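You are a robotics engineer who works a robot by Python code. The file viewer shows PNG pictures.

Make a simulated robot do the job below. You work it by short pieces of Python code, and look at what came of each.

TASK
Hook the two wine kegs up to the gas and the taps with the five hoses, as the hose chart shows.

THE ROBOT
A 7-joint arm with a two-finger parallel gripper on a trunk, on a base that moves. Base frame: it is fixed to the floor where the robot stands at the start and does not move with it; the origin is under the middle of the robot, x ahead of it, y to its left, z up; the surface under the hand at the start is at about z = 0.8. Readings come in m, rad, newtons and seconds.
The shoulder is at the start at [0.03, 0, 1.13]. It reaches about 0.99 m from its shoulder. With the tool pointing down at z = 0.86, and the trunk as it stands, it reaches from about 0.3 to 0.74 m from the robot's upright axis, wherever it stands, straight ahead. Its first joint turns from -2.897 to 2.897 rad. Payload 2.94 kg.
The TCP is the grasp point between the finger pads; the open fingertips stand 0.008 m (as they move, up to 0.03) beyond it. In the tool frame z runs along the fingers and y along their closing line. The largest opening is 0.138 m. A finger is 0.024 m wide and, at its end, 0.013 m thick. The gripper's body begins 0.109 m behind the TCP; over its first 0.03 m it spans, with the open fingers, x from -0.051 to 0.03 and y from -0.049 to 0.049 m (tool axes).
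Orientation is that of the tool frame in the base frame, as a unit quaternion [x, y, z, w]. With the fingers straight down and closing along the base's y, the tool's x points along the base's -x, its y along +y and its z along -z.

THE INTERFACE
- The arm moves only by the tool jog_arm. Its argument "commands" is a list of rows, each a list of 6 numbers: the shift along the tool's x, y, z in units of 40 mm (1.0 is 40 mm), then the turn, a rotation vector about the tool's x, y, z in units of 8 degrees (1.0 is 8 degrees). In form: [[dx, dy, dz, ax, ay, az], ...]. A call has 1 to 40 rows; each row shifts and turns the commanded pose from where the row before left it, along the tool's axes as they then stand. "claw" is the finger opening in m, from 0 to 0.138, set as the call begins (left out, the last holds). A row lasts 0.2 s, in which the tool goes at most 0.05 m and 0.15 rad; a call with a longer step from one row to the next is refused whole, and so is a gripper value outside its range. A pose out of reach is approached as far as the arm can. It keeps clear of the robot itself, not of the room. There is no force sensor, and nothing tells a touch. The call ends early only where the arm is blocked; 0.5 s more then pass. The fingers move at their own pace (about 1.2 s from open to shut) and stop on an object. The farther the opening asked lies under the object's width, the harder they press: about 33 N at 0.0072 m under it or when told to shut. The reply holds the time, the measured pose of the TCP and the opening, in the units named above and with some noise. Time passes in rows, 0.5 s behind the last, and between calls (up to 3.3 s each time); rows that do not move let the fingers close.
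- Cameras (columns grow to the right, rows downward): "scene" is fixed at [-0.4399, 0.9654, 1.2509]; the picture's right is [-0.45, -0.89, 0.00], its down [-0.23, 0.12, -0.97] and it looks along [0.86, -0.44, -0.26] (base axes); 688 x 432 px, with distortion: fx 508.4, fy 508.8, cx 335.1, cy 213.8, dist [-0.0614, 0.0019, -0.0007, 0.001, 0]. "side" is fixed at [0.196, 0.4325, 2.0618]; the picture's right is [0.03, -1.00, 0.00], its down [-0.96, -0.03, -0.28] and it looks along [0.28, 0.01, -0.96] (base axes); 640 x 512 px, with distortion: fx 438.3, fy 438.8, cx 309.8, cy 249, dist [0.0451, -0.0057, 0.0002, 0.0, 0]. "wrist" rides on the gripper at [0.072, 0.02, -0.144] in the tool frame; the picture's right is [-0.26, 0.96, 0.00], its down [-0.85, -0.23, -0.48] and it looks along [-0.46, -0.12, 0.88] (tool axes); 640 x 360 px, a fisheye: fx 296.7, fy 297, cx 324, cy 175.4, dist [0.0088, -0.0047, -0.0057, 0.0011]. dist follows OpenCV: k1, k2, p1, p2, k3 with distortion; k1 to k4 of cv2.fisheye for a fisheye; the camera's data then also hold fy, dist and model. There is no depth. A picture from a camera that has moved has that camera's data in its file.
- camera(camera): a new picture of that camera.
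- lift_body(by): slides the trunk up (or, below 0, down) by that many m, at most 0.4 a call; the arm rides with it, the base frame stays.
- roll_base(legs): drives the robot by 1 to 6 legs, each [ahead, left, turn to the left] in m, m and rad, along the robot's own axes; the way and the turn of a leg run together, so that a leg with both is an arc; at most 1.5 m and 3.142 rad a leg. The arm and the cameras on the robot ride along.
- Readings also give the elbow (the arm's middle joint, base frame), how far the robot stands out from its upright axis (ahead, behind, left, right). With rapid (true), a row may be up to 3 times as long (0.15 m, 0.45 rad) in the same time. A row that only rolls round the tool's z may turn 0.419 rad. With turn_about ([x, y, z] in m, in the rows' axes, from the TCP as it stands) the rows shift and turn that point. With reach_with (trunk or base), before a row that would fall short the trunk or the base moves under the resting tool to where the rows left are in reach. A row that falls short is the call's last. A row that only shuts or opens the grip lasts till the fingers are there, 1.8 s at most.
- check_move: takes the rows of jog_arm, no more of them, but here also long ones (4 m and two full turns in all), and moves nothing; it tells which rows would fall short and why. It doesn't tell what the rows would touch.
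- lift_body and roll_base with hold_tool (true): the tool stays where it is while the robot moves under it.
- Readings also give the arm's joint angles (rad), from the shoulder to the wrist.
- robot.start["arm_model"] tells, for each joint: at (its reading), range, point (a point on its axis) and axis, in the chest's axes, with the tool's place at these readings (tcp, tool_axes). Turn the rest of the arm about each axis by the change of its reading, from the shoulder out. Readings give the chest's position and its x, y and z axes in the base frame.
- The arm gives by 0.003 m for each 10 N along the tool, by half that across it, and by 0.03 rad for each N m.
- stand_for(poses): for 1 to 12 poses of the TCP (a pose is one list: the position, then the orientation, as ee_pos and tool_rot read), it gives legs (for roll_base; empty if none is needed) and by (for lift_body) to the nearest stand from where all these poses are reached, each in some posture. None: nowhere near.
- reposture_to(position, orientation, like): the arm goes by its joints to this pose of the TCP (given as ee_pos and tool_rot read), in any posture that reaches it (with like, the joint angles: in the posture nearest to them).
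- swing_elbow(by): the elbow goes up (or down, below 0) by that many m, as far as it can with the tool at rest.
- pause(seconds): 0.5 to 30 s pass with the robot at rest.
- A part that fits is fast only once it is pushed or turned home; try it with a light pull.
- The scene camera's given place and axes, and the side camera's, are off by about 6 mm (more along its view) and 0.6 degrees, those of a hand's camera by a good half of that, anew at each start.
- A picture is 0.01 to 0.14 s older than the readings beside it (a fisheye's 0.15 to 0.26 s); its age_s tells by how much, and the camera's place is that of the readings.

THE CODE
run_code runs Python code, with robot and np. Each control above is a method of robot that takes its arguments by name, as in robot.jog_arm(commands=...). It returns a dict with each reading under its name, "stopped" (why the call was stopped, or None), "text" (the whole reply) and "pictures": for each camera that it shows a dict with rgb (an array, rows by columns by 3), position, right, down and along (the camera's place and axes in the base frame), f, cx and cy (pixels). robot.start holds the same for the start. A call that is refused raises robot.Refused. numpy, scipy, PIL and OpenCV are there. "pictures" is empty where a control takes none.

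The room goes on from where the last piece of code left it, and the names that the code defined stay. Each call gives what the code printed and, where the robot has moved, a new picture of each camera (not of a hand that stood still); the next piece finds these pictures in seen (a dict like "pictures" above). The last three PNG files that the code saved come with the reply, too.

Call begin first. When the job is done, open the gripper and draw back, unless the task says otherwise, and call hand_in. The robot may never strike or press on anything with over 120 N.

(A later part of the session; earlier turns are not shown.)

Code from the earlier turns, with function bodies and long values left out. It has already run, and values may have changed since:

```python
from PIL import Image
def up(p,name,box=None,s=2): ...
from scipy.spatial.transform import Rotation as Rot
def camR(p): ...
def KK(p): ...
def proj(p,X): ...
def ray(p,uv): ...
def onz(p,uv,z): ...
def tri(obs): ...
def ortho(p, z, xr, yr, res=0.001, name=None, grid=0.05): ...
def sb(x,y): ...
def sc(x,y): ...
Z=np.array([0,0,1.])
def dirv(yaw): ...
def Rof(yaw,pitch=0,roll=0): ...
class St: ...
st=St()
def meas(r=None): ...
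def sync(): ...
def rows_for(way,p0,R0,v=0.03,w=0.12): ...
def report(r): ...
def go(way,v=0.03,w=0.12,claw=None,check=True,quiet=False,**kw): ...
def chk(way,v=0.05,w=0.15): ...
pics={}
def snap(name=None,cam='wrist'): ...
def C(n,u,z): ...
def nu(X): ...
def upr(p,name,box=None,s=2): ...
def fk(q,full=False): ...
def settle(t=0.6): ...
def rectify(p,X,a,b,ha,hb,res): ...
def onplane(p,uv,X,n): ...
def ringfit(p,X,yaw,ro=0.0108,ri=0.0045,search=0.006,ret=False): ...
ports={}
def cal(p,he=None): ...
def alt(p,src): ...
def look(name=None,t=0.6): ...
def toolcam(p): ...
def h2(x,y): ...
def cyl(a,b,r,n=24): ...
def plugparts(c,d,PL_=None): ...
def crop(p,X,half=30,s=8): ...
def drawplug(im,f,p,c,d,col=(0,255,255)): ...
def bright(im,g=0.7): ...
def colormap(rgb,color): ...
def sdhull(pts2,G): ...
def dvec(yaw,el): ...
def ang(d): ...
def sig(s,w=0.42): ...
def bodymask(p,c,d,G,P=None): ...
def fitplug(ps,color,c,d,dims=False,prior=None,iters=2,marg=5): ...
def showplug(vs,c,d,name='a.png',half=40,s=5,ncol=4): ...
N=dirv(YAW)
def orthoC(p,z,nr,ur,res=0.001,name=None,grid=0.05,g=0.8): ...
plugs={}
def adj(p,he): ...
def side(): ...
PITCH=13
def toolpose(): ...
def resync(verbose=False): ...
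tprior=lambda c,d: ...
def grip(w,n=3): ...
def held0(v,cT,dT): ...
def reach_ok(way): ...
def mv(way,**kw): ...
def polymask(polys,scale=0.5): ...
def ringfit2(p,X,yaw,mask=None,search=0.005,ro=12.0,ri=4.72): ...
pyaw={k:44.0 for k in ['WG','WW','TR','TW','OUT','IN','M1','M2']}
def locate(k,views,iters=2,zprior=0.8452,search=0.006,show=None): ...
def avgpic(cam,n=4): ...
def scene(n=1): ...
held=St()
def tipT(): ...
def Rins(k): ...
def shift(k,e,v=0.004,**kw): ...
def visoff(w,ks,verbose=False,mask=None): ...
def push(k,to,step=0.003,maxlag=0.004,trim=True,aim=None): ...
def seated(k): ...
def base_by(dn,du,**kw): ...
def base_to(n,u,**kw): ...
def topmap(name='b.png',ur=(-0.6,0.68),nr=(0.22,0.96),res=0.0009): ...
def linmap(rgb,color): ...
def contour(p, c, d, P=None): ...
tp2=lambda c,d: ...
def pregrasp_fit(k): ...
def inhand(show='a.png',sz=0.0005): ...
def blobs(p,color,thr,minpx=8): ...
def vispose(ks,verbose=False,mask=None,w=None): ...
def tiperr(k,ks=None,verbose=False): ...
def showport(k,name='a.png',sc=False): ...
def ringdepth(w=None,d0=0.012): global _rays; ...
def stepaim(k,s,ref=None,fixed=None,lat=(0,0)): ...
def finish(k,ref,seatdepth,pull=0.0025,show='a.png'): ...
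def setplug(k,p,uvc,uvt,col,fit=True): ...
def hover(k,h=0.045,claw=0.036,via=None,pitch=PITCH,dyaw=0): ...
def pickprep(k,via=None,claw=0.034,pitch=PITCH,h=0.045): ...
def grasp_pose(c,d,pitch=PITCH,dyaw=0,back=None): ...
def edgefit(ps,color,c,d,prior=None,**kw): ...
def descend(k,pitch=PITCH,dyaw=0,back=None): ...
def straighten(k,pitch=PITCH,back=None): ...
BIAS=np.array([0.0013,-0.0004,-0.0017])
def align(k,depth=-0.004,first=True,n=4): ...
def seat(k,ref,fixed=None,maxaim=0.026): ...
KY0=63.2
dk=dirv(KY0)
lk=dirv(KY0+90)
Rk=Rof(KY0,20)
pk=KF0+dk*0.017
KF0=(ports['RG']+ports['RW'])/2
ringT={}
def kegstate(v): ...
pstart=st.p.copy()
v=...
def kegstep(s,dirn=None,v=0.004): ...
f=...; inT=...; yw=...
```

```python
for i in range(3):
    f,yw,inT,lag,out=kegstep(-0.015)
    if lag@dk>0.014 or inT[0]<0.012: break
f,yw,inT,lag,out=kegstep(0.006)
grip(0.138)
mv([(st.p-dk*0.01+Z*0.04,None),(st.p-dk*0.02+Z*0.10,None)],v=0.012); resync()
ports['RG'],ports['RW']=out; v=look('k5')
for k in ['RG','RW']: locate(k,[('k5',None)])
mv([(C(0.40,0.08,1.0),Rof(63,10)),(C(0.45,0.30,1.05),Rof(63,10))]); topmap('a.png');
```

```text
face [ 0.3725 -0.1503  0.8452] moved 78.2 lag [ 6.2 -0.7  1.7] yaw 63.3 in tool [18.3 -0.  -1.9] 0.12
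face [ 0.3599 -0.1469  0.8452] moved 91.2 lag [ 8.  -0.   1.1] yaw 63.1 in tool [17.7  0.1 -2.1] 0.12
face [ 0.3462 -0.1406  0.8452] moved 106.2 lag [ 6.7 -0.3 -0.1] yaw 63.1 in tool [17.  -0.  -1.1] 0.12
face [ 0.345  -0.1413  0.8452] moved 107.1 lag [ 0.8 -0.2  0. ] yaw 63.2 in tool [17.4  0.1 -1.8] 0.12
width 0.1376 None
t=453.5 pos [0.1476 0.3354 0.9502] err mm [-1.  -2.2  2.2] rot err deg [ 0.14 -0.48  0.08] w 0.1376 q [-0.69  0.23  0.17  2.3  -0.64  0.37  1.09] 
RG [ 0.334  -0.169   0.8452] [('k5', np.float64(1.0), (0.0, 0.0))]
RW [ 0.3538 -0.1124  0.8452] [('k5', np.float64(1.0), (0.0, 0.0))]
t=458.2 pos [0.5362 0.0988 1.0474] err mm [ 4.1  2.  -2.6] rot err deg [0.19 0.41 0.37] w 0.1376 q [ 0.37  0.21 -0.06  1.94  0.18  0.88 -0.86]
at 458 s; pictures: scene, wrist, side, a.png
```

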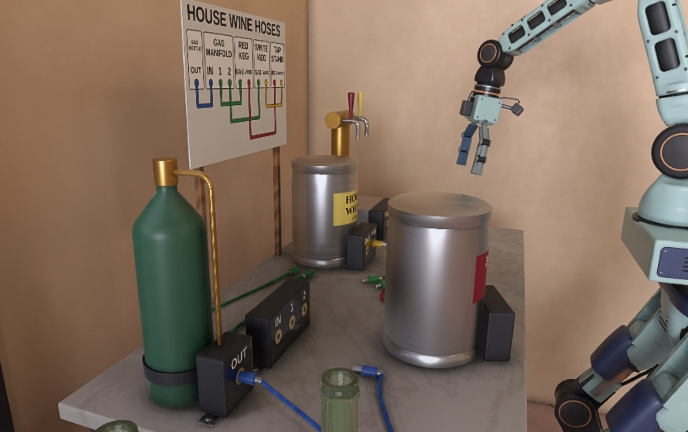

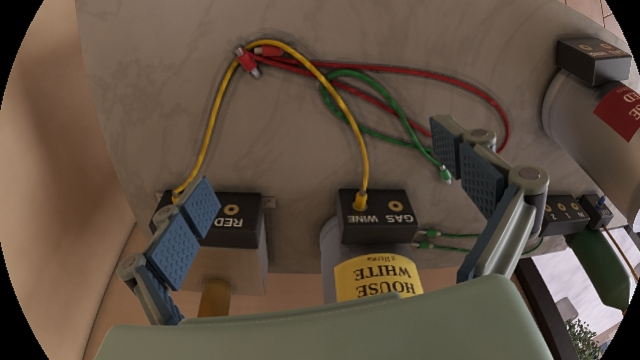

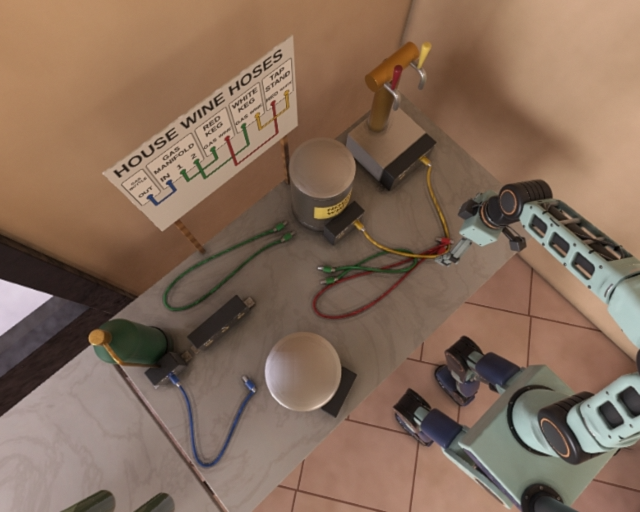

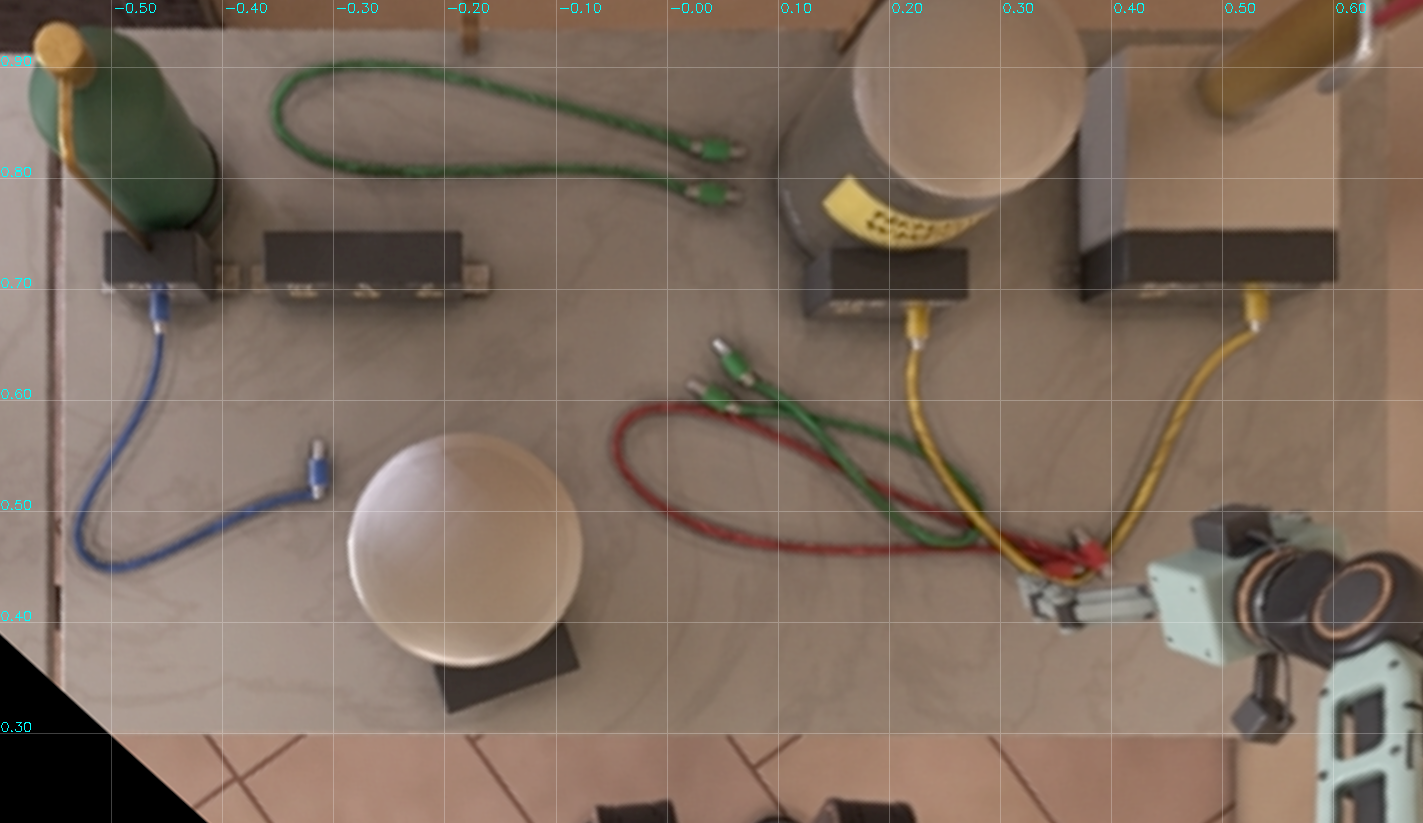

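```python
def boxpts(x,y,z,n=4): return np.array([[a,b,c] for a in np.linspace(*x,n) for b in np.linspace(*y,n) for c in np.linspace(*z,n)])
def handpts(w):
    P=[(boxpts((-0.031,0.031),(-0.049,0.049),(-0.18,-0.109)),0,'body'),(boxpts((-0.051,-0.03),(-0.022,0.022),(-0.172,-0.12),3),0,'block'),
       (np.array([[0,0,z] for z in (-0.19,-0.21,-0.23)]),0.042,'flange'),(np.array([[0,0,-0.272]]),0.068,'wrist'),(np.array([[0.082,0.023,-0.154],[0.055,0.015,-0.175]]),0.028,'camera')]
    tip=0.029 if w<0.06 else 0.012
    F=[]
    for sg in (1,-1):
        F+=[boxpts((-0.012,0.012),(sg*w/2,sg*(w/2+0.013)),(tip-0.025,tip),2),boxpts((-0.014,0.014),(sg*w/2,sg*(w/2+0.022)),(tip-0.08,tip-0.028),3),boxpts((-0.012,0.012),(sg*0.03,sg*0.05),(-0.109,-0.09),2)]
    P.append((np.vstack(F),0,'fingers')); return P
def kegobs(face,yaw,nm):
    return [('cyl',nm,face+dirv(yaw)*0.124,0.087,1.054),('box',nm+' block',face+dirv(yaw)*0.022,yaw,0.022,0.06,0.887)]
def obstacles():
    O=kegobs((ports['RG']+ports['RW'])/2,pyaw['RG'],'red keg')+kegobs((ports['WG']+ports['WW'])/2,44,'white keg')
    O+=[('cyl','bottle',C(0.79,-0.449,0),0.055,1.15),('cyl','pipe',C(0.715,-0.449,0),0.006,1.14),('box','OUT',C(0.712,-0.448,0),44,0.022,0.039,0.887),('box','manifold',C(0.712,-0.268,0),44,0.022,0.085,0.887),
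        ('box','tap',C(0.79,0.45,0),44,0.095,0.09,0.89),('box','taps',C(0.85,0.46,0),44,0.08,0.08,1.22),('box','chart',C(0.93,0.0,0),44,0.015,0.33,1.5),('cyl','wine bottle',C(0.45,-0.665,0),0.06,1.12)]
    return O
def clear(p,R,w=0.016,skip=(),top=3):
    out=[]
    for pts,rad,nm in handpts(w):
        X=pts@R.T+p
        for o in obstacles():
            if o[1] in skip: continue
            if o[0]=='cyl': a=np.linalg.norm((X-o[2])[:,:2],axis=1)-o[3]; D=np.stack([a,X[:,2]-o[4]],1)
            else: D=np.stack([np.abs((X-o[2])@dirv(o[3]))-o[4],np.abs((X-o[2])@dirv(o[3]+90))-o[5],X[:,2]-o[6]],1)
            dist=np.linalg.norm(np.maximum(D,0),axis=1)+np.minimum(D.max(1),0)
            out.append((round(float(dist.min()-rad),3),nm,o[1]))
    return sorted(out)[:top]
def pathclear(way,w=0.016,skip=(),p0=None,R0=None):
    if isinstance(way,tuple): way=[way]
    p=st.p if p0 is None else p0; R=st.R if R0 is None else R0; best=(9,)
    for j,(p1,R1) in enumerate(way):
        R1=R if R1 is None else R1; rv=Rot.from_matrix(R.T@R1).as_rotvec(); n=int(max(np.linalg.norm(p1-p)/0.015,np.linalg.norm(rv)/0.08))+1
        for t in np.linspace(0,1,n+1)[1:]:
            c=clear(p+(p1-p)*t,R@Rot.from_rotvec(rv*t).as_matrix(),w,skip,1)[0]
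            if c[0]<best[0]: best=c+(j,round(float(t),2))
        p,R=p1,R1
    return best
def mv(way,minclear=0.008,skip=(),**kw):
    w=max(kw.get('claw') or 0,st.last['gripper_width'])
    c=pathclear(way,w,skip)
    if c[0]<minclear: print('clearance',c); raise RuntimeError('too close')
    if not reach_ok(way): raise RuntimeError('out of reach')
    if not kw.get('quiet'): print('clear',c)
    return go(way,**kw)
mv([(C(0.52,0.22,1.16),Rof(44,10))],claw=0.04)
base_to(-0.002,-0.02)
for k,dy,pt in [('LN',0,13),('LN',30,20),('LN',35,25),('LN',40,30),('LF',45,30),('LF',50,35),('LF',55,40)]:
    p,R=grasp_pose(*plugs[k][:2],pt,dy); print(k,dy,pt,clear(p,R,0.04),reach_ok([(p+Z*0.06,R),(p,R)]))
```

```text
clear (0.202, 'fingers', 'white keg', 0, 1.0)
t=459.8 pos [0.5287 0.2064 1.1553] err mm [ 1.8  3.4 -4.7] rot err deg [-0.26  0.74  0.1 ] w 0.0395 q [ 0.14  0.22 -0.03  1.59  0.04  1.17 -0.17] 
heading 44.4 chest [-0.0027 -0.0223  1.1312] tool [0.5261 0.0455 1.1549]
would fall short: row 11, 12 (row 11: the arm is stretched; short by 0.028 m and 0.14 rad; no clear posture reaches the last pose from here; it does with the base 0.2 m ahead and 0.0 to the left; it does with the tool turned by [0.297, -0.419, 0.122] rad about the base axes; with reach_with the robot looks for a place from which the rows are in reach)
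LN 0 13 [(0.041, 'block', 'white keg'), (0.045, 'fingers', 'white keg'), (0.052, 'wrist', 'chart')] False
would fall short: row 9 (row 9: the arm is stretched; short by 0.009 m and 0.017 rad; no clear posture reaches the last pose from here; it does with the base 0.1 m ahead and 0.0 to the left; it does with the tool turned by [0.227, -0.105, 0.087] rad about the base axes; with reach_with the robot looks for a place from which the rows are in reach)
LN 30 20 [(0.043, 'fingers', 'white keg'), (0.059, 'block', 'white keg'), (0.072, 'body', 'white keg')] False
LN 35 25 [(0.041, 'fingers', 'white keg'), (0.061, 'camera', 'manifold'), (0.07, 'block', 'white keg')] True
LN 40 30 [(0.039, 'fingers', 'white keg'), (0.05, 'camera', 'manifold'), (0.073, 'fingers', 'white keg block')] True
LF 45 30 [(0.029, 'fingers', 'white keg'), (0.058, 'camera', 'manifold'), (0.06, 'fingers', 'chart')] True
LF 50 35 [(0.028, 'fingers', 'white keg'), (0.052, 'camera', 'manifold'), (0.062, 'fingers', 'chart')] True
LF 55 40 [(0.027, 'fingers', 'white keg'), (0.052, 'camera', 'manifold'), (0.065, 'fingers', 'chart')] True
at 463 s; pictures: scene, wrist, side
```

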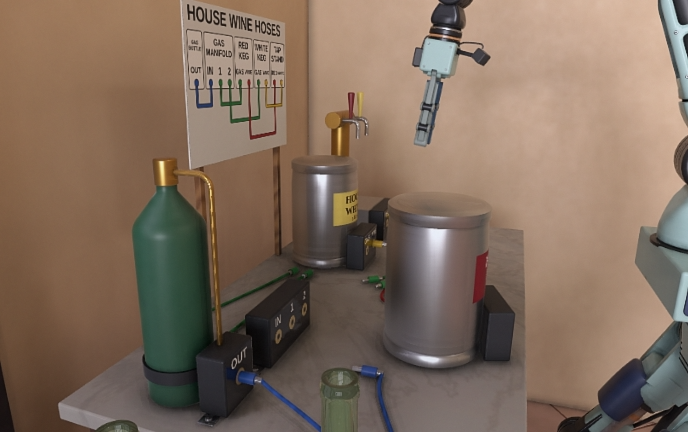

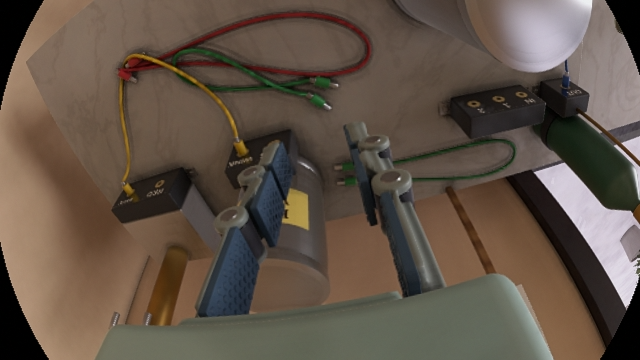

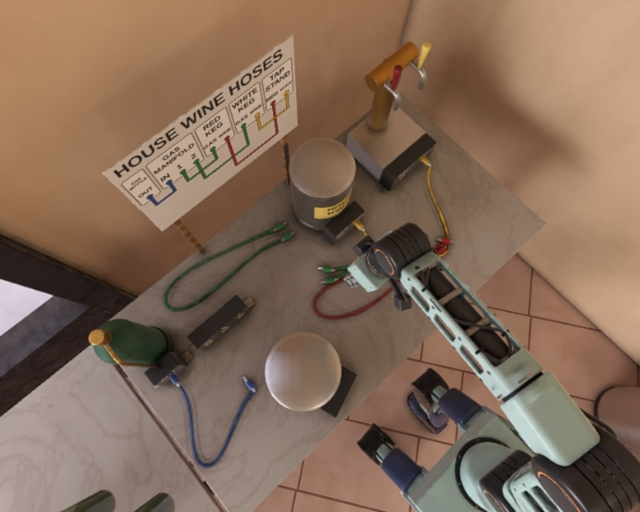

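```python
def hover(k,h=0.045,claw=0.036,via=None,pitch=PITCH,dyaw=0,back=None):
    c,d,col=plugs[k]; p,R=grasp_pose(c,d,pitch,dyaw,back)
    mv((via or [])+[(p+Z*h,R)],claw=claw); resync()
    v=look('h_'+k); 
    c2,d2,P,e=edgefit([v],col,c,d,prior=tp2,rng=(5,3,2,1.5,1.2))
    print(k,'moved',np.round((nu(c2)-nu(c))*1e3,1),np.round(ang(d2),1),'was',np.round(ang(d),1),round(e,3)); plugs[k]=(c2,d2,col)
    return v
def pickprep(k,via=None,claw=0.034,pitch=PITCH,h=0.045,dyaw=0,back=None):
    v1=hover(k,h=h,claw=claw,via=via,pitch=pitch,dyaw=dyaw,back=back); a=showplug([v1],*plugs[k][:2],None,45,6)
    print('clear',clear(*grasp_pose(*plugs[k][:2],pitch,dyaw,back),claw))
    v2=descend(k,pitch,dyaw,back); vv,c2,d2=pregrasp_fit(k)
    Image.fromarray(np.hstack([a,showplug([vv],c2,d2,None,45,6)])).save('a.png')
pickprep('LN',via=[(C(0.68,0.0,1.0),Rof(0,20))],claw=0.035,pitch=25,dyaw=35,back=0.0)
```

```text
clear (0.037, 'fingers', 'white keg', 1, 1.0)
t=466.5 pos [0.5808 0.5187 0.8779] err mm [ 0.2 -2.   1. ] rot err deg [-0.35  0.09 -0.2 ] w 0.0347 q [-0.14  1.34 -0.34  0.52 -0.09  1.14  1.24] 
LN moved [ 0.2  1.8 -0.4] [-51.5  -3.9] was [-54.5   1.5] 0.281
clear [(0.034, 'fingers', 'white keg'), (0.063, 'block', 'white keg'), (0.067, 'camera', 'manifold')]
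t=469.6 pos [0.5831 0.5175 0.8326] err mm [ 1.3 -1.5  0.7] rot err deg [ 0.07 -0.24 -0.42] w 0.0347 q [-0.15  1.36 -0.34  0.62 -0.09  1.    1.23] 
pre-grasp in tool [-0.0024  0.0005  0.0296] [-0.7188 -0.574   0.3922] pitch 28.6 rms 0.32
at 470 s; pictures: scene, wrist, side, a.png
```

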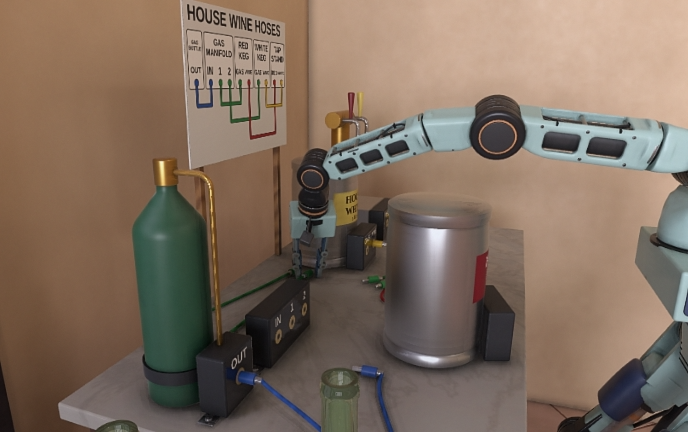

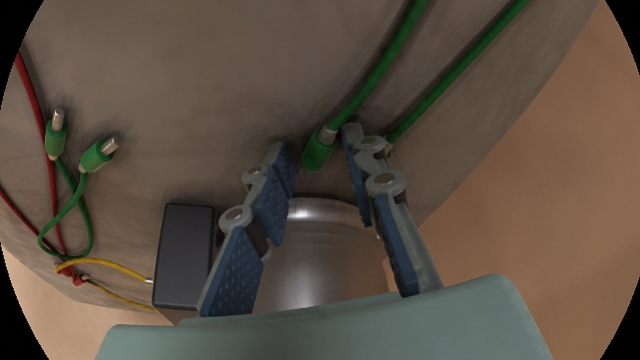

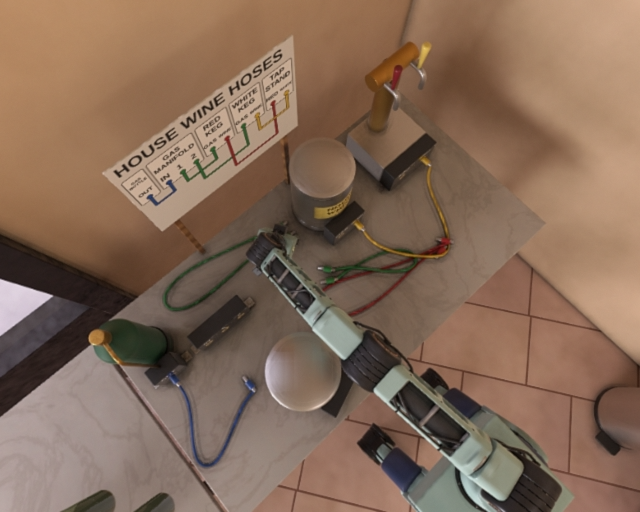

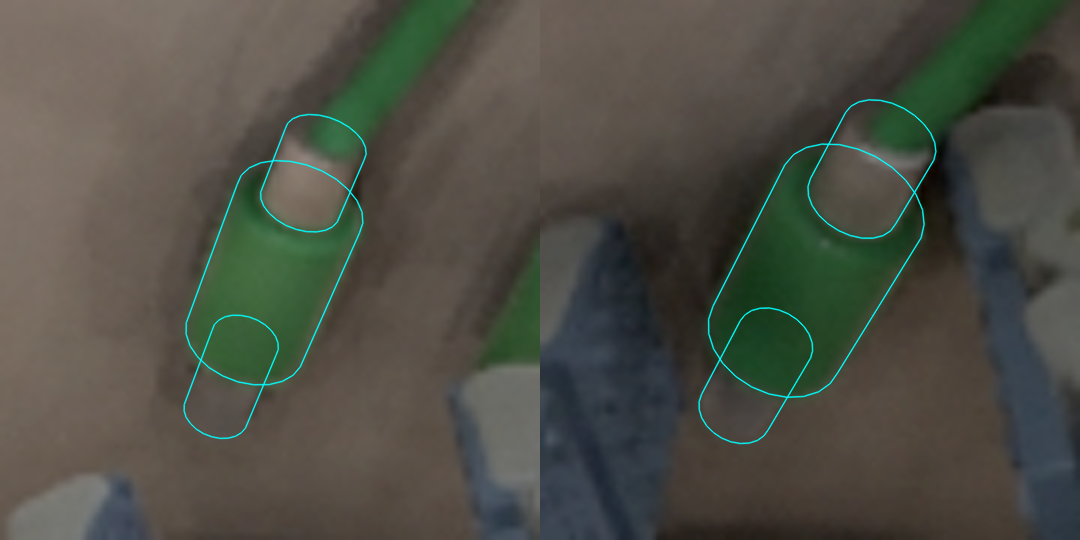

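```python
grip(0.024); grip(0.0); look('g1')
p0=st.p.copy(); R0=st.R.copy(); tgt=C(0.675,-0.045,0.0); tgt[2]=p0[2]
mv([(p0+Z*0.015-N*0.005,R0),(tgt+Z*0.015,R0),(tgt+Z*0.001,R0)],v=0.01)
grip(0.032); go((st.p+Z*0.05,None),v=0.015); v=look('g2'); up(v,'a.png'); topmap('b.png',(-0.6,0.3),(0.4,0.96),0.0007);
```

```text
width 0.0254 None
width 0.016 None
clear (0.011, 'wrist', 'red keg', 2, 1.0)
t=478.2 pos [0.4558 0.5014 0.8322] err mm [ 1.5  0.1 -0.7] rot err deg [-0.02  0.25 -0.23] w 0.016 q [-0.42  1.06 -0.39  1.29 -0.12  0.71  1.4 ] 
width 0.0316 None
t=480.9 pos [0.4572 0.4997 0.8808] err mm [ 2.9 -1.6 -2.1] rot err deg [ 0.04 -0.1  -0.19] w 0.0316 q [-0.43  0.97 -0.41  1.31 -0.12  0.78  1.37]
at 482 s; pictures: scene, wrist, side, a.png, b.png
```

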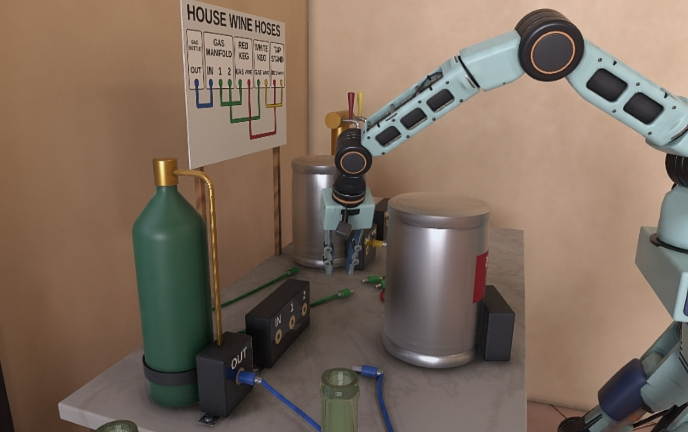

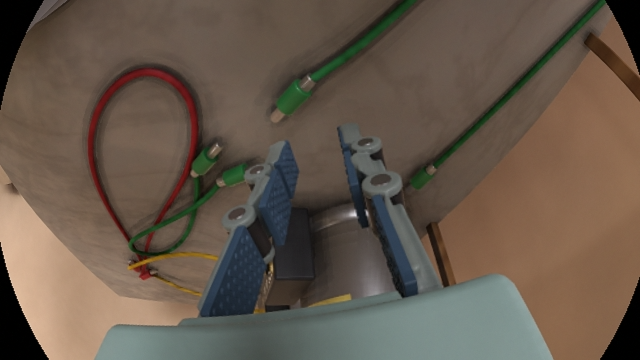

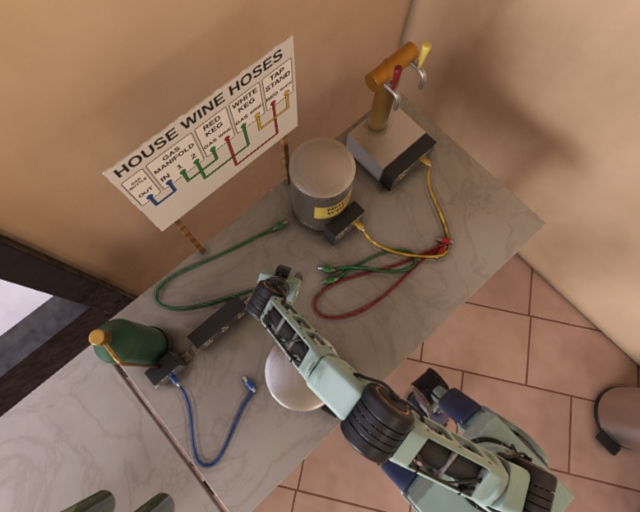

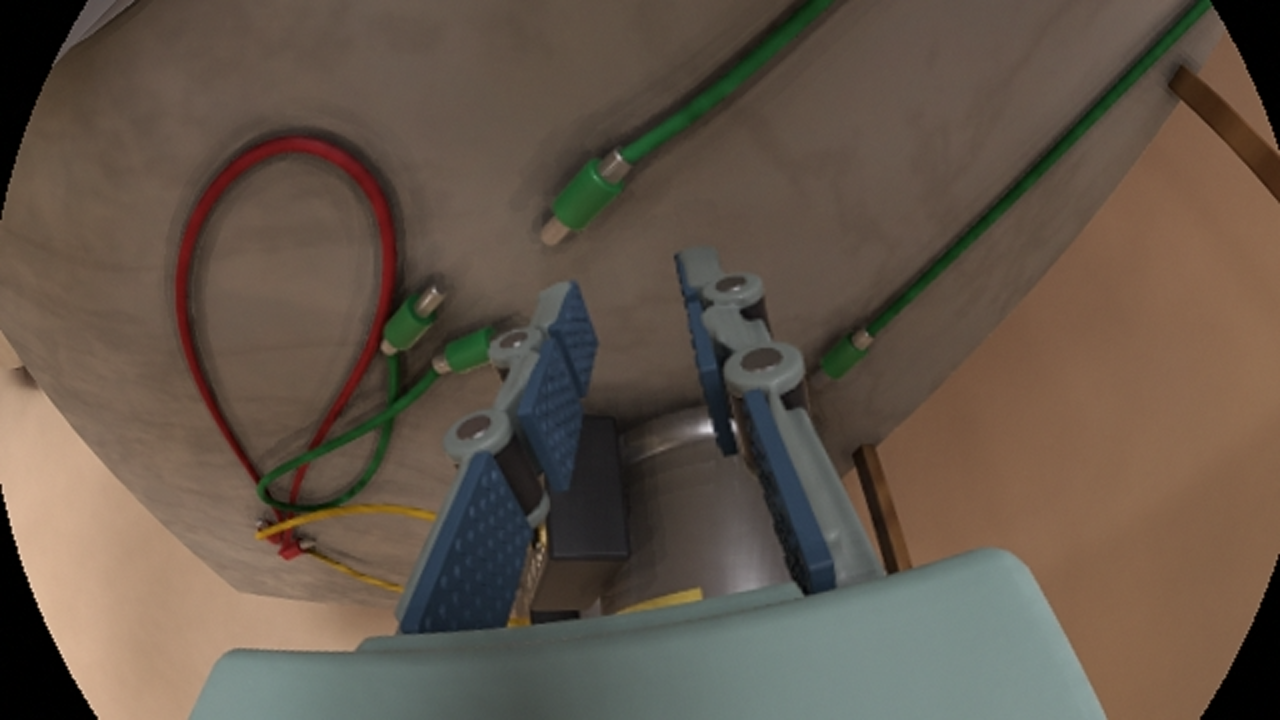

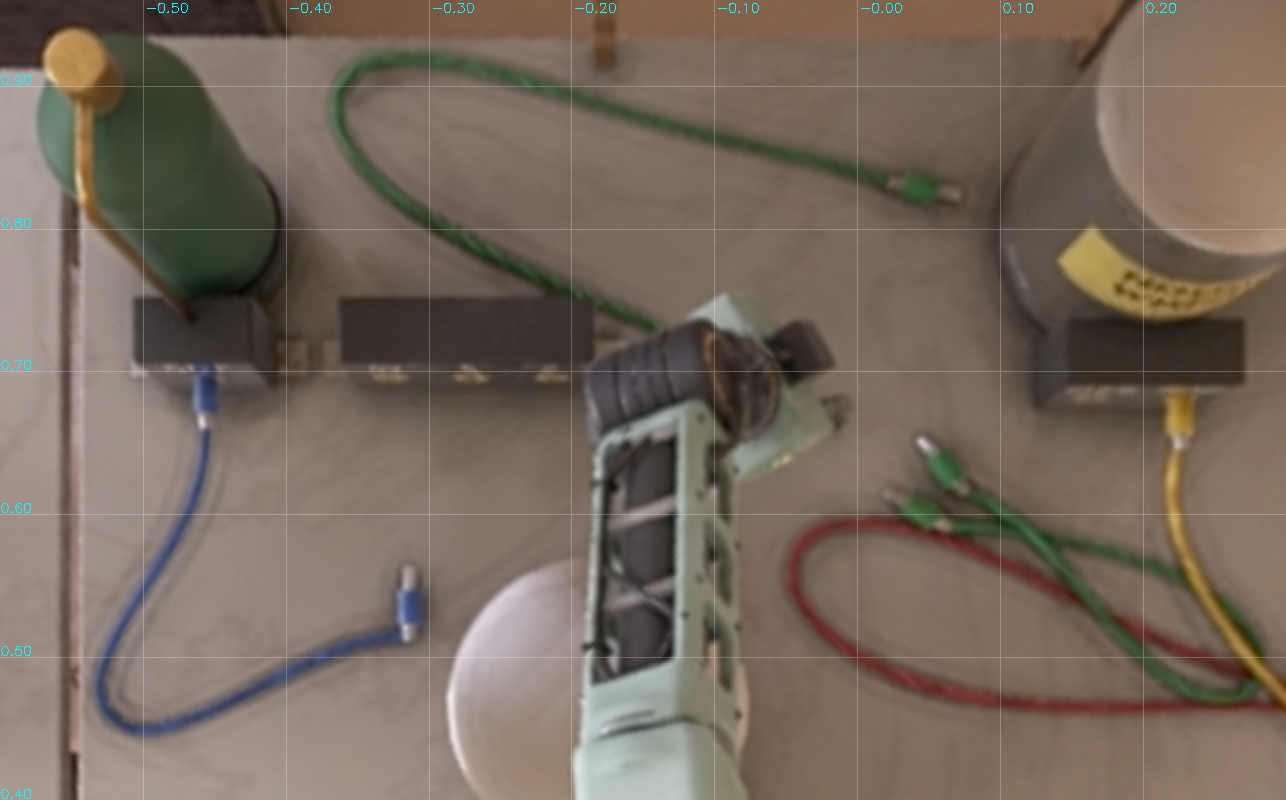

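```python
setplug('LN',pics['g2'],(293,97),(274,120),'green')
for roll in [0,-15,-20,-25,-30]:
    R=Rof(44,14,roll); print(roll,[clear(ports['M2']+N*dep-R@tipT(),R,0.03,skip=('manifold',),top=2) for dep in (-0.016,0.015)])
pickprep('LN',claw=0.034,pitch=11)
```

```text
LN [ 0.6666 -0.0369  0.8079] [-69.8  -4.7]
0 [[(-0.019, 'camera', 'red keg'), (0.015, 'flange', 'red keg')], [(0.004, 'camera', 'red keg'), (0.043, 'wrist', 'red keg')]]
-15 [[(0.014, 'camera', 'red keg'), (0.032, 'body', 'red keg')], [(0.032, 'camera', 'red keg'), (0.061, 'body', 'red keg')]]
-20 [[(0.025, 'camera', 'red keg'), (0.041, 'body', 'red keg')], [(0.042, 'camera', 'red keg'), (0.068, 'body', 'red keg')]]
-25 [[(0.036, 'camera', 'red keg'), (0.05, 'body', 'red keg')], [(0.051, 'camera', 'red keg'), (0.07, 'wrist', 'pipe')]]
-30 [[(0.046, 'camera', 'red keg'), (0.056, 'body', 'red keg')], [(0.056, 'wrist', 'pipe'), (0.061, 'camera', 'red keg')]]
clear (0.044, 'wrist', 'red keg', 0, 0.08)
t=483.6 pos [0.4504 0.4964 0.8743] err mm [-0.6 -1.2 -2.1] rot err deg [ 0.25  0.17 -0.21] w 0.0338 q [-0.27  1.14 -0.42  0.92  0.23  1.23  1.98] 
LN moved [ 1.9 -0.9  0.1] [-70.3  -4.7] was [-69.8  -4.7] 0.275
clear [(0.065, 'camera', 'manifold'), (0.094, 'body', 'manifold'), (0.099, 'wrist', 'red keg')]
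t=486.5 pos [0.4514 0.4982 0.8333] err mm [-0.4 -1.4  1.9] rot err deg [ 0.14 -0.06 -0.1 ] w 0.0338 q [-0.26  1.21 -0.41  0.89  0.24  1.18  2.  ] 
pre-grasp in tool [-0.0046 -0.0009  0.0259] [-0.9621  0.0063  0.2725] pitch 15.8 rms 0.32
at 487 s; pictures: scene, wrist, side, a.png
```

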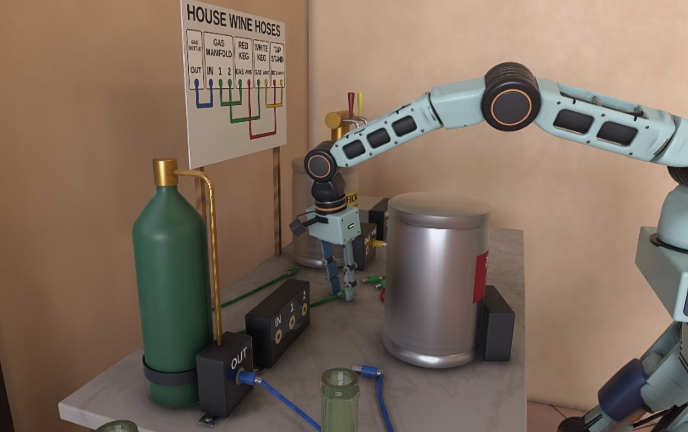

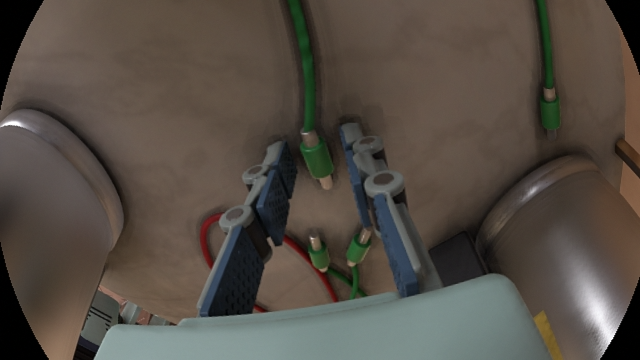

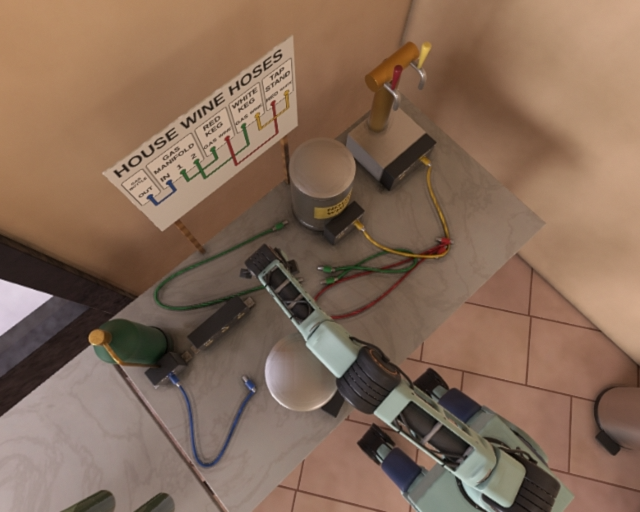

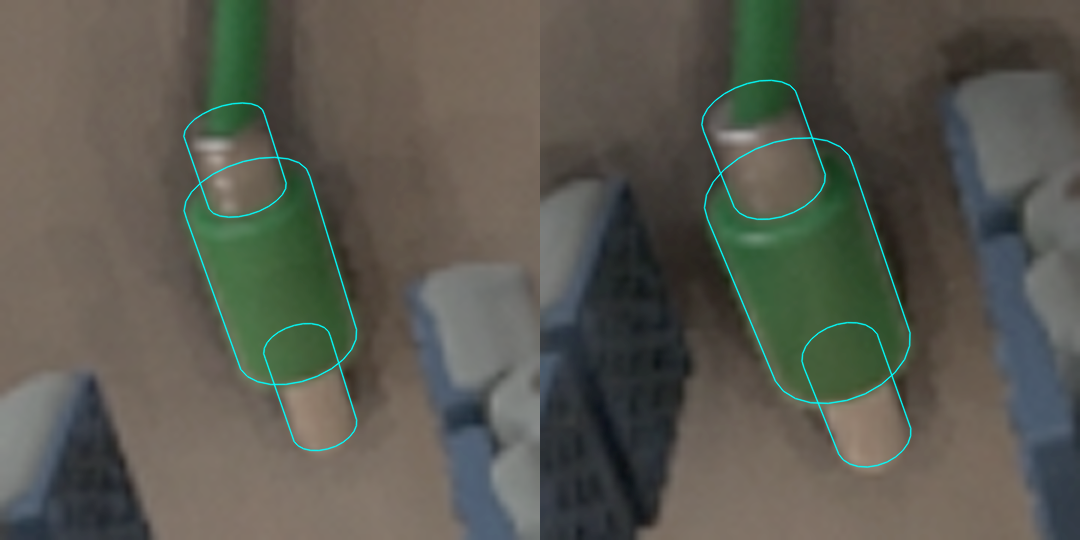

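```python
def takeup(pitch,show='a.png',lift=0.04):
    grip(0.0); go((st.p+Z*lift,None),v=0.01,quiet=True); settle(); inhand(show)
    held.fitpitch=np.degrees(np.arctan2(held.d[2],-held.d[0])); held.cfit=held.c.copy(); held.dfit=held.d.copy()
    pp=np.radians(pitch+0.25*(held.fitpitch-pitch)); held.d=np.array([-np.cos(pp),0,np.sin(pp)]); held.c=held.c+np.array([0.0003,0,-0.0004]); held.c[1]=0.0003
    print('use',held.c,np.degrees(pp),'tip',tipT())
BIAS[:]=0; ROLL={'M2':-20}
def Rins(k):
    pitch=np.degrees(np.arctan2(held.d[2],-held.d[0]))
    return Rof(pyaw[k],pitch,ROLL.get(k,0))
takeup(11)
way=[(C(0.63,-0.01,0.98),Rof(-60,12)),(C(0.62,0.0,1.05),Rof(-20,25)),(C(0.61,0.0,1.05),Rof(44,25)),(C(0.58,-0.01,1.0),Rof(60,10)),(C(0.59,-0.03,0.955),Rof(50,0))]
mv(way,v=0.015,w=0.1); v=look('m1'); topmap('b.png',(-0.6,0.3),(0.4,0.96),0.0007); up(scene(2),'c.png',(220,180,440,400),4)
```

```text
width 0.016 None
{'base': (0.19, 9), 'far': (0.0, 5), 'rear': (-1.22, 1), 'side': (0.01, 9)}
in hand [-0.0046  0.0002  0.0259] [-0.9653  0.0113  0.2609] pitch 15.1 tip [-0.0302  0.0005  0.0328] rms 0.38
use [-0.0043  0.0003  0.0255] 12.030734169843956 tip [-0.0303  0.0003  0.031 ]
clear (0.051, 'camera', 'red keg', 4, 1.0)
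t=498.6 pos [0.4041 0.4296 0.9555] err mm [ 0.5 -1.8  0.5] rot err deg [-0.16 -0.2  -0.2 ] w 0.016 q [ 0.01  0.67  0.02  1.48 -0.02  0.99 -0.07]
at 499 s; pictures: scene, wrist, side, a.png, b.png, c.png
```

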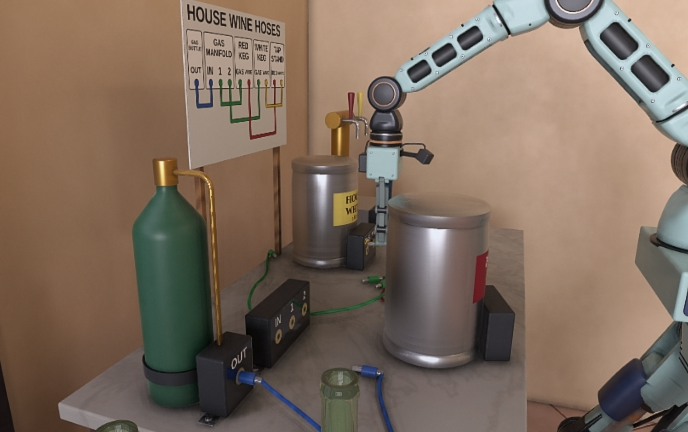

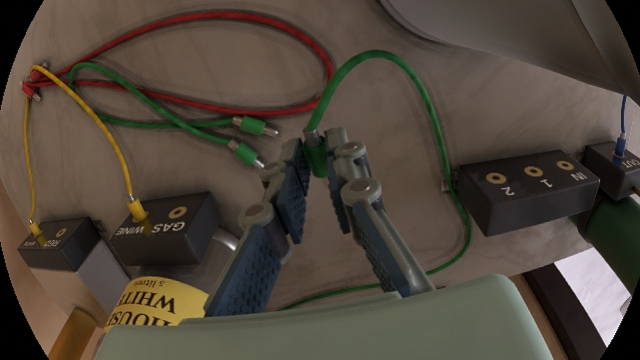

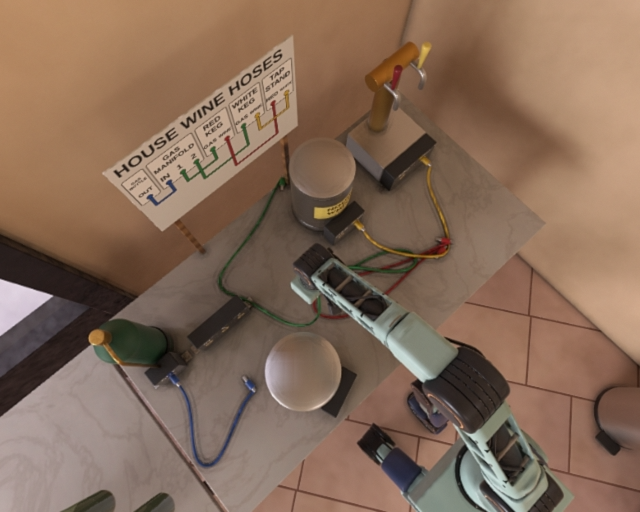

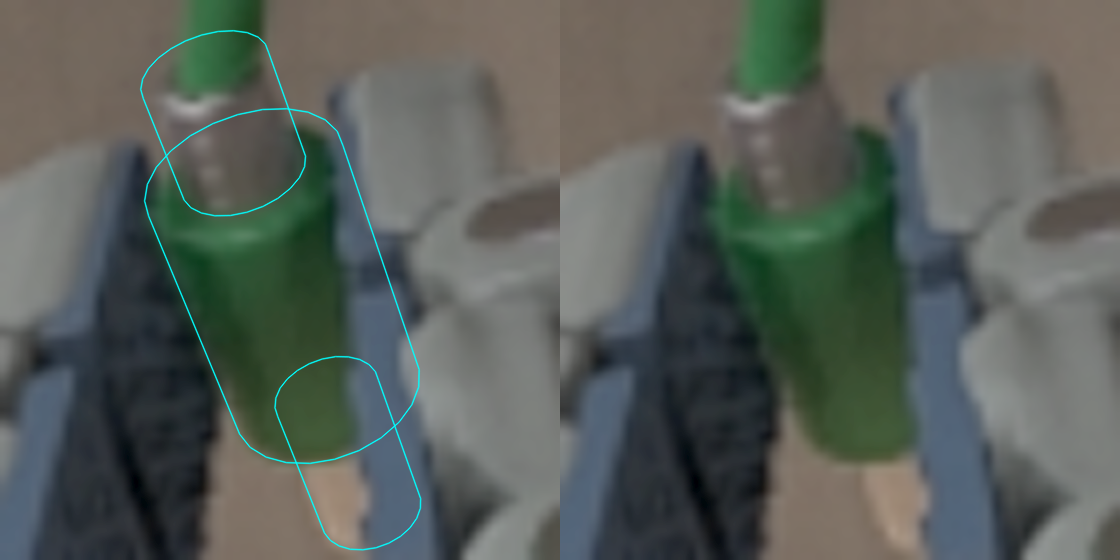

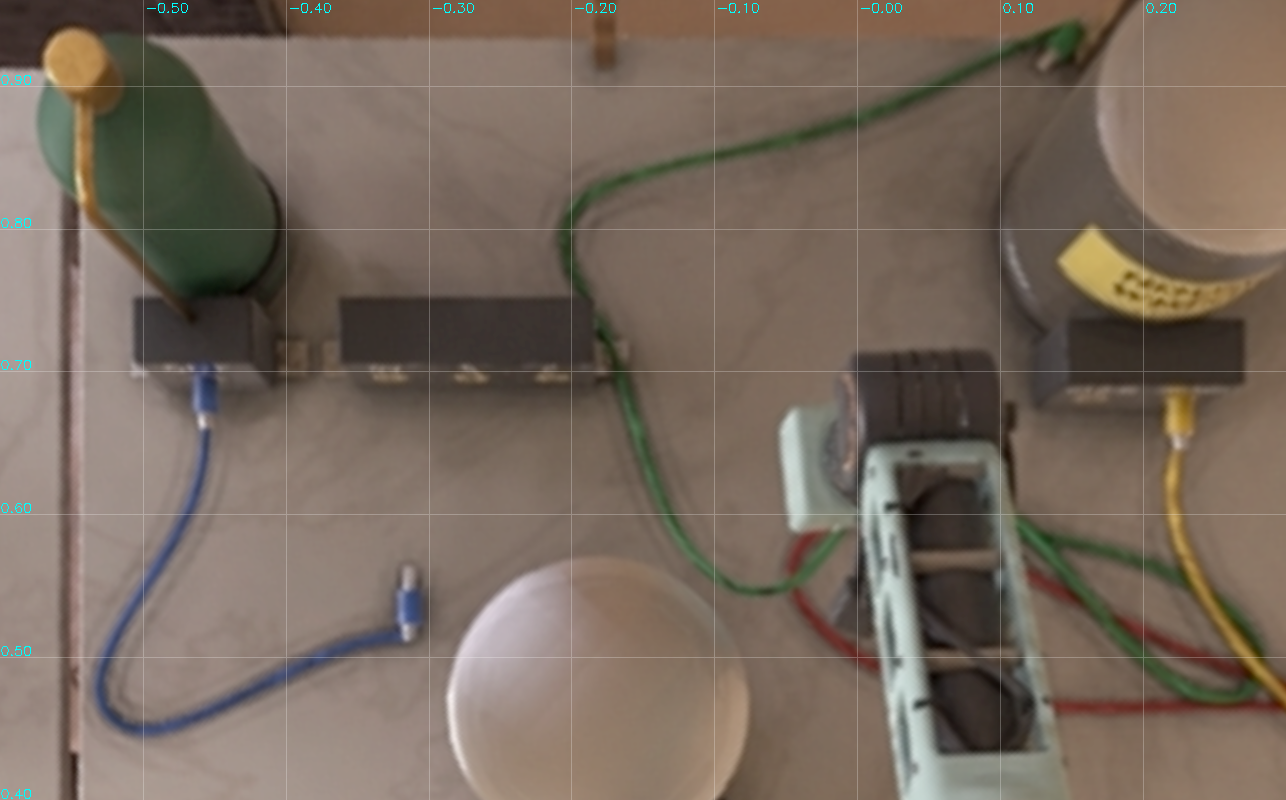

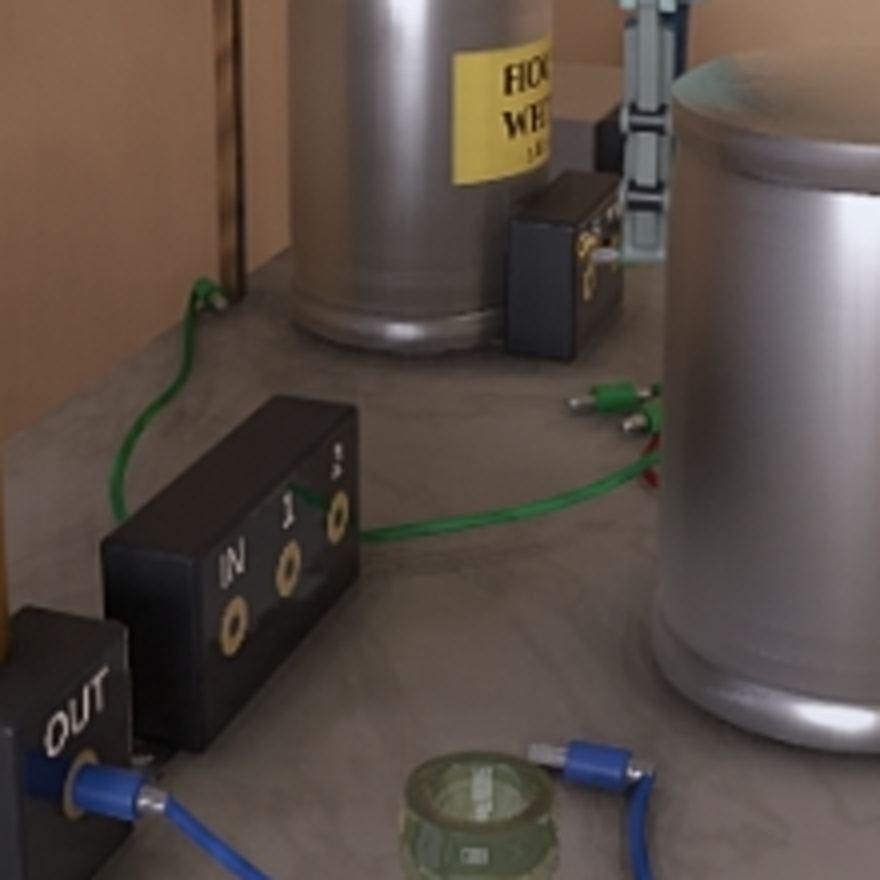

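```python
mv([(C(0.56,-0.02,1.15),Rof(44,15))],v=0.015); a=topmap(None,(-0.4,0.4),(0.3,0.96),0.001)
r=robot.lift_body(by=0.09); st.last=r; settle(0.5); resync()
mv([(C(0.55,0.0,1.35),Rof(44,25))],v=0.012); b=topmap(None,(-0.4,0.4),(0.3,0.96),0.001)
Image.fromarray(np.hstack([a,b])).save('a.png')
```

```text
clear (0.057, 'body', 'red keg', 0, 0.07)
t=502.4 pos [0.3894 0.4007 1.1494] err mm [ 0.5 -2.7 -0.6] rot err deg [-0.27  0.15 -0.19] w 0.016 q [ 0.02  0.23  0.    1.61  0.    1.04 -0.  ] 
clear (0.189, 'fingers', 'red keg', 0, 0.12)
t=508.0 pos [0.3985 0.382  1.3489] err mm [ 2.9 -0.1 -1.1] rot err deg [-0.19 -0.1  -0.16] w 0.016 q [ 0.07  0.07  0.    1.55  0.02  1.09 -0.05]
at 508 s; pictures: scene, wrist, side, a.png
```

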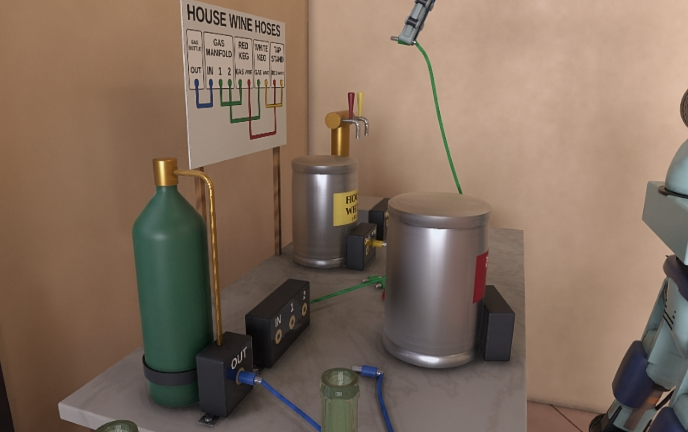

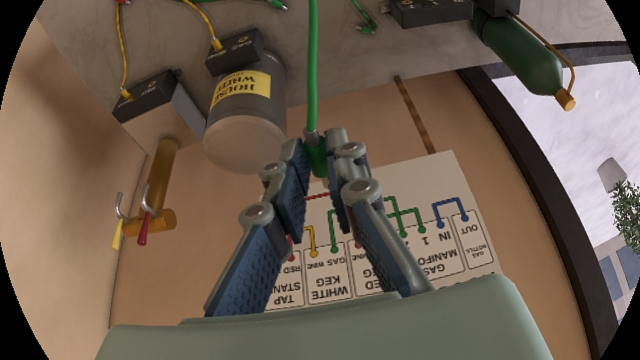

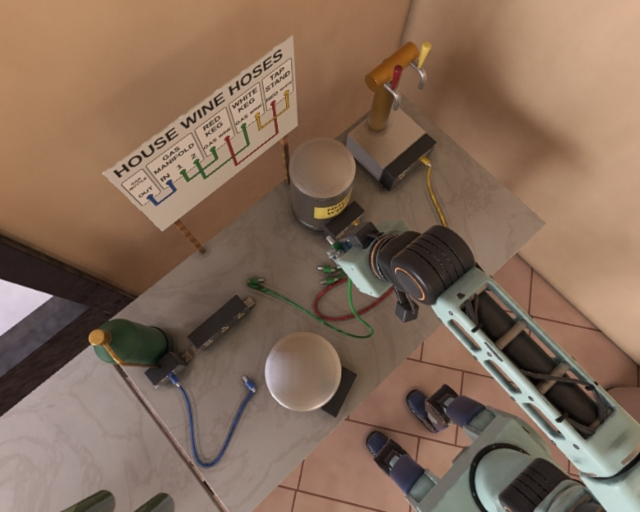

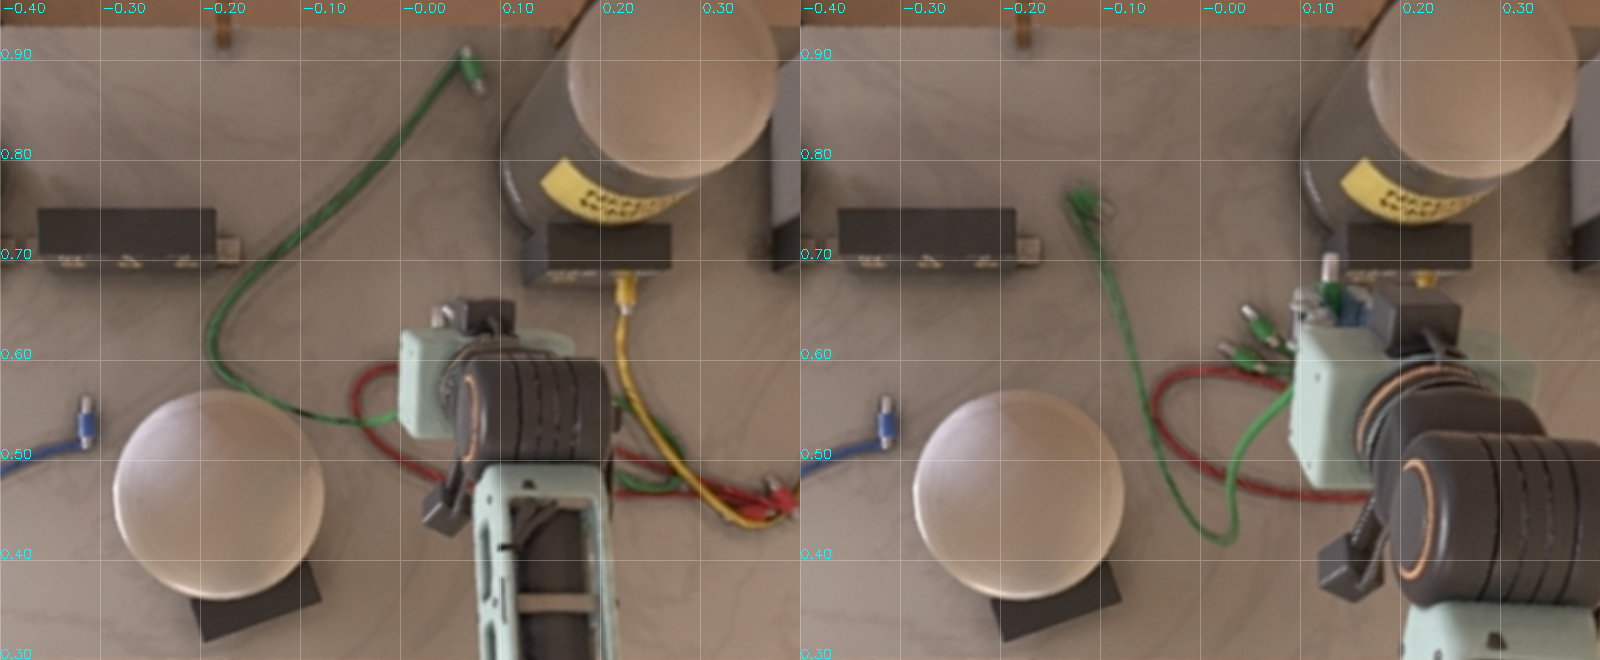

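```python
mv([(C(0.56,0.01,1.43),Rof(44,22))],v=0.008); settle(); a=topmap(None,(-0.4,0.4),(0.3,0.96),0.001); s1=scene(2)['rgb'][180:340,260:440]
mv([(C(0.55,0.02,1.49),Rof(44,22))],v=0.008); settle(); b=topmap(None,(-0.4,0.4),(0.3,0.96),0.001); s2=scene(2)['rgb'][180:340,260:440]
Image.fromarray(np.hstack([a,b])).save('a.png'); up(np.hstack([s1,s2]),'b.png',None,4)
```

```text
clear (0.295, 'fingers', 'red keg', 0, 0.17)
t=511.4 pos [0.4092 0.3811 1.4289] err mm [-0.6 -0.7 -1.1] rot err deg [-0.07 -0.28 -0.01] w 0.016 q [ 0.08  0.18 -0.    1.16  0.02  1.42 -0.07] 
clear (0.335, 'fingers', 'chart', 0, 0.2)
t=514.1 pos [0.4101 0.3678 1.4914] err mm [0.6 0.1 1.4] rot err deg [ 0.08 -0.37  0.04] w 0.016 q [ 0.1   0.25 -0.01  0.88  0.03  1.63 -0.09]
at 515 s; pictures: scene, wrist, side, a.png, b.png
```

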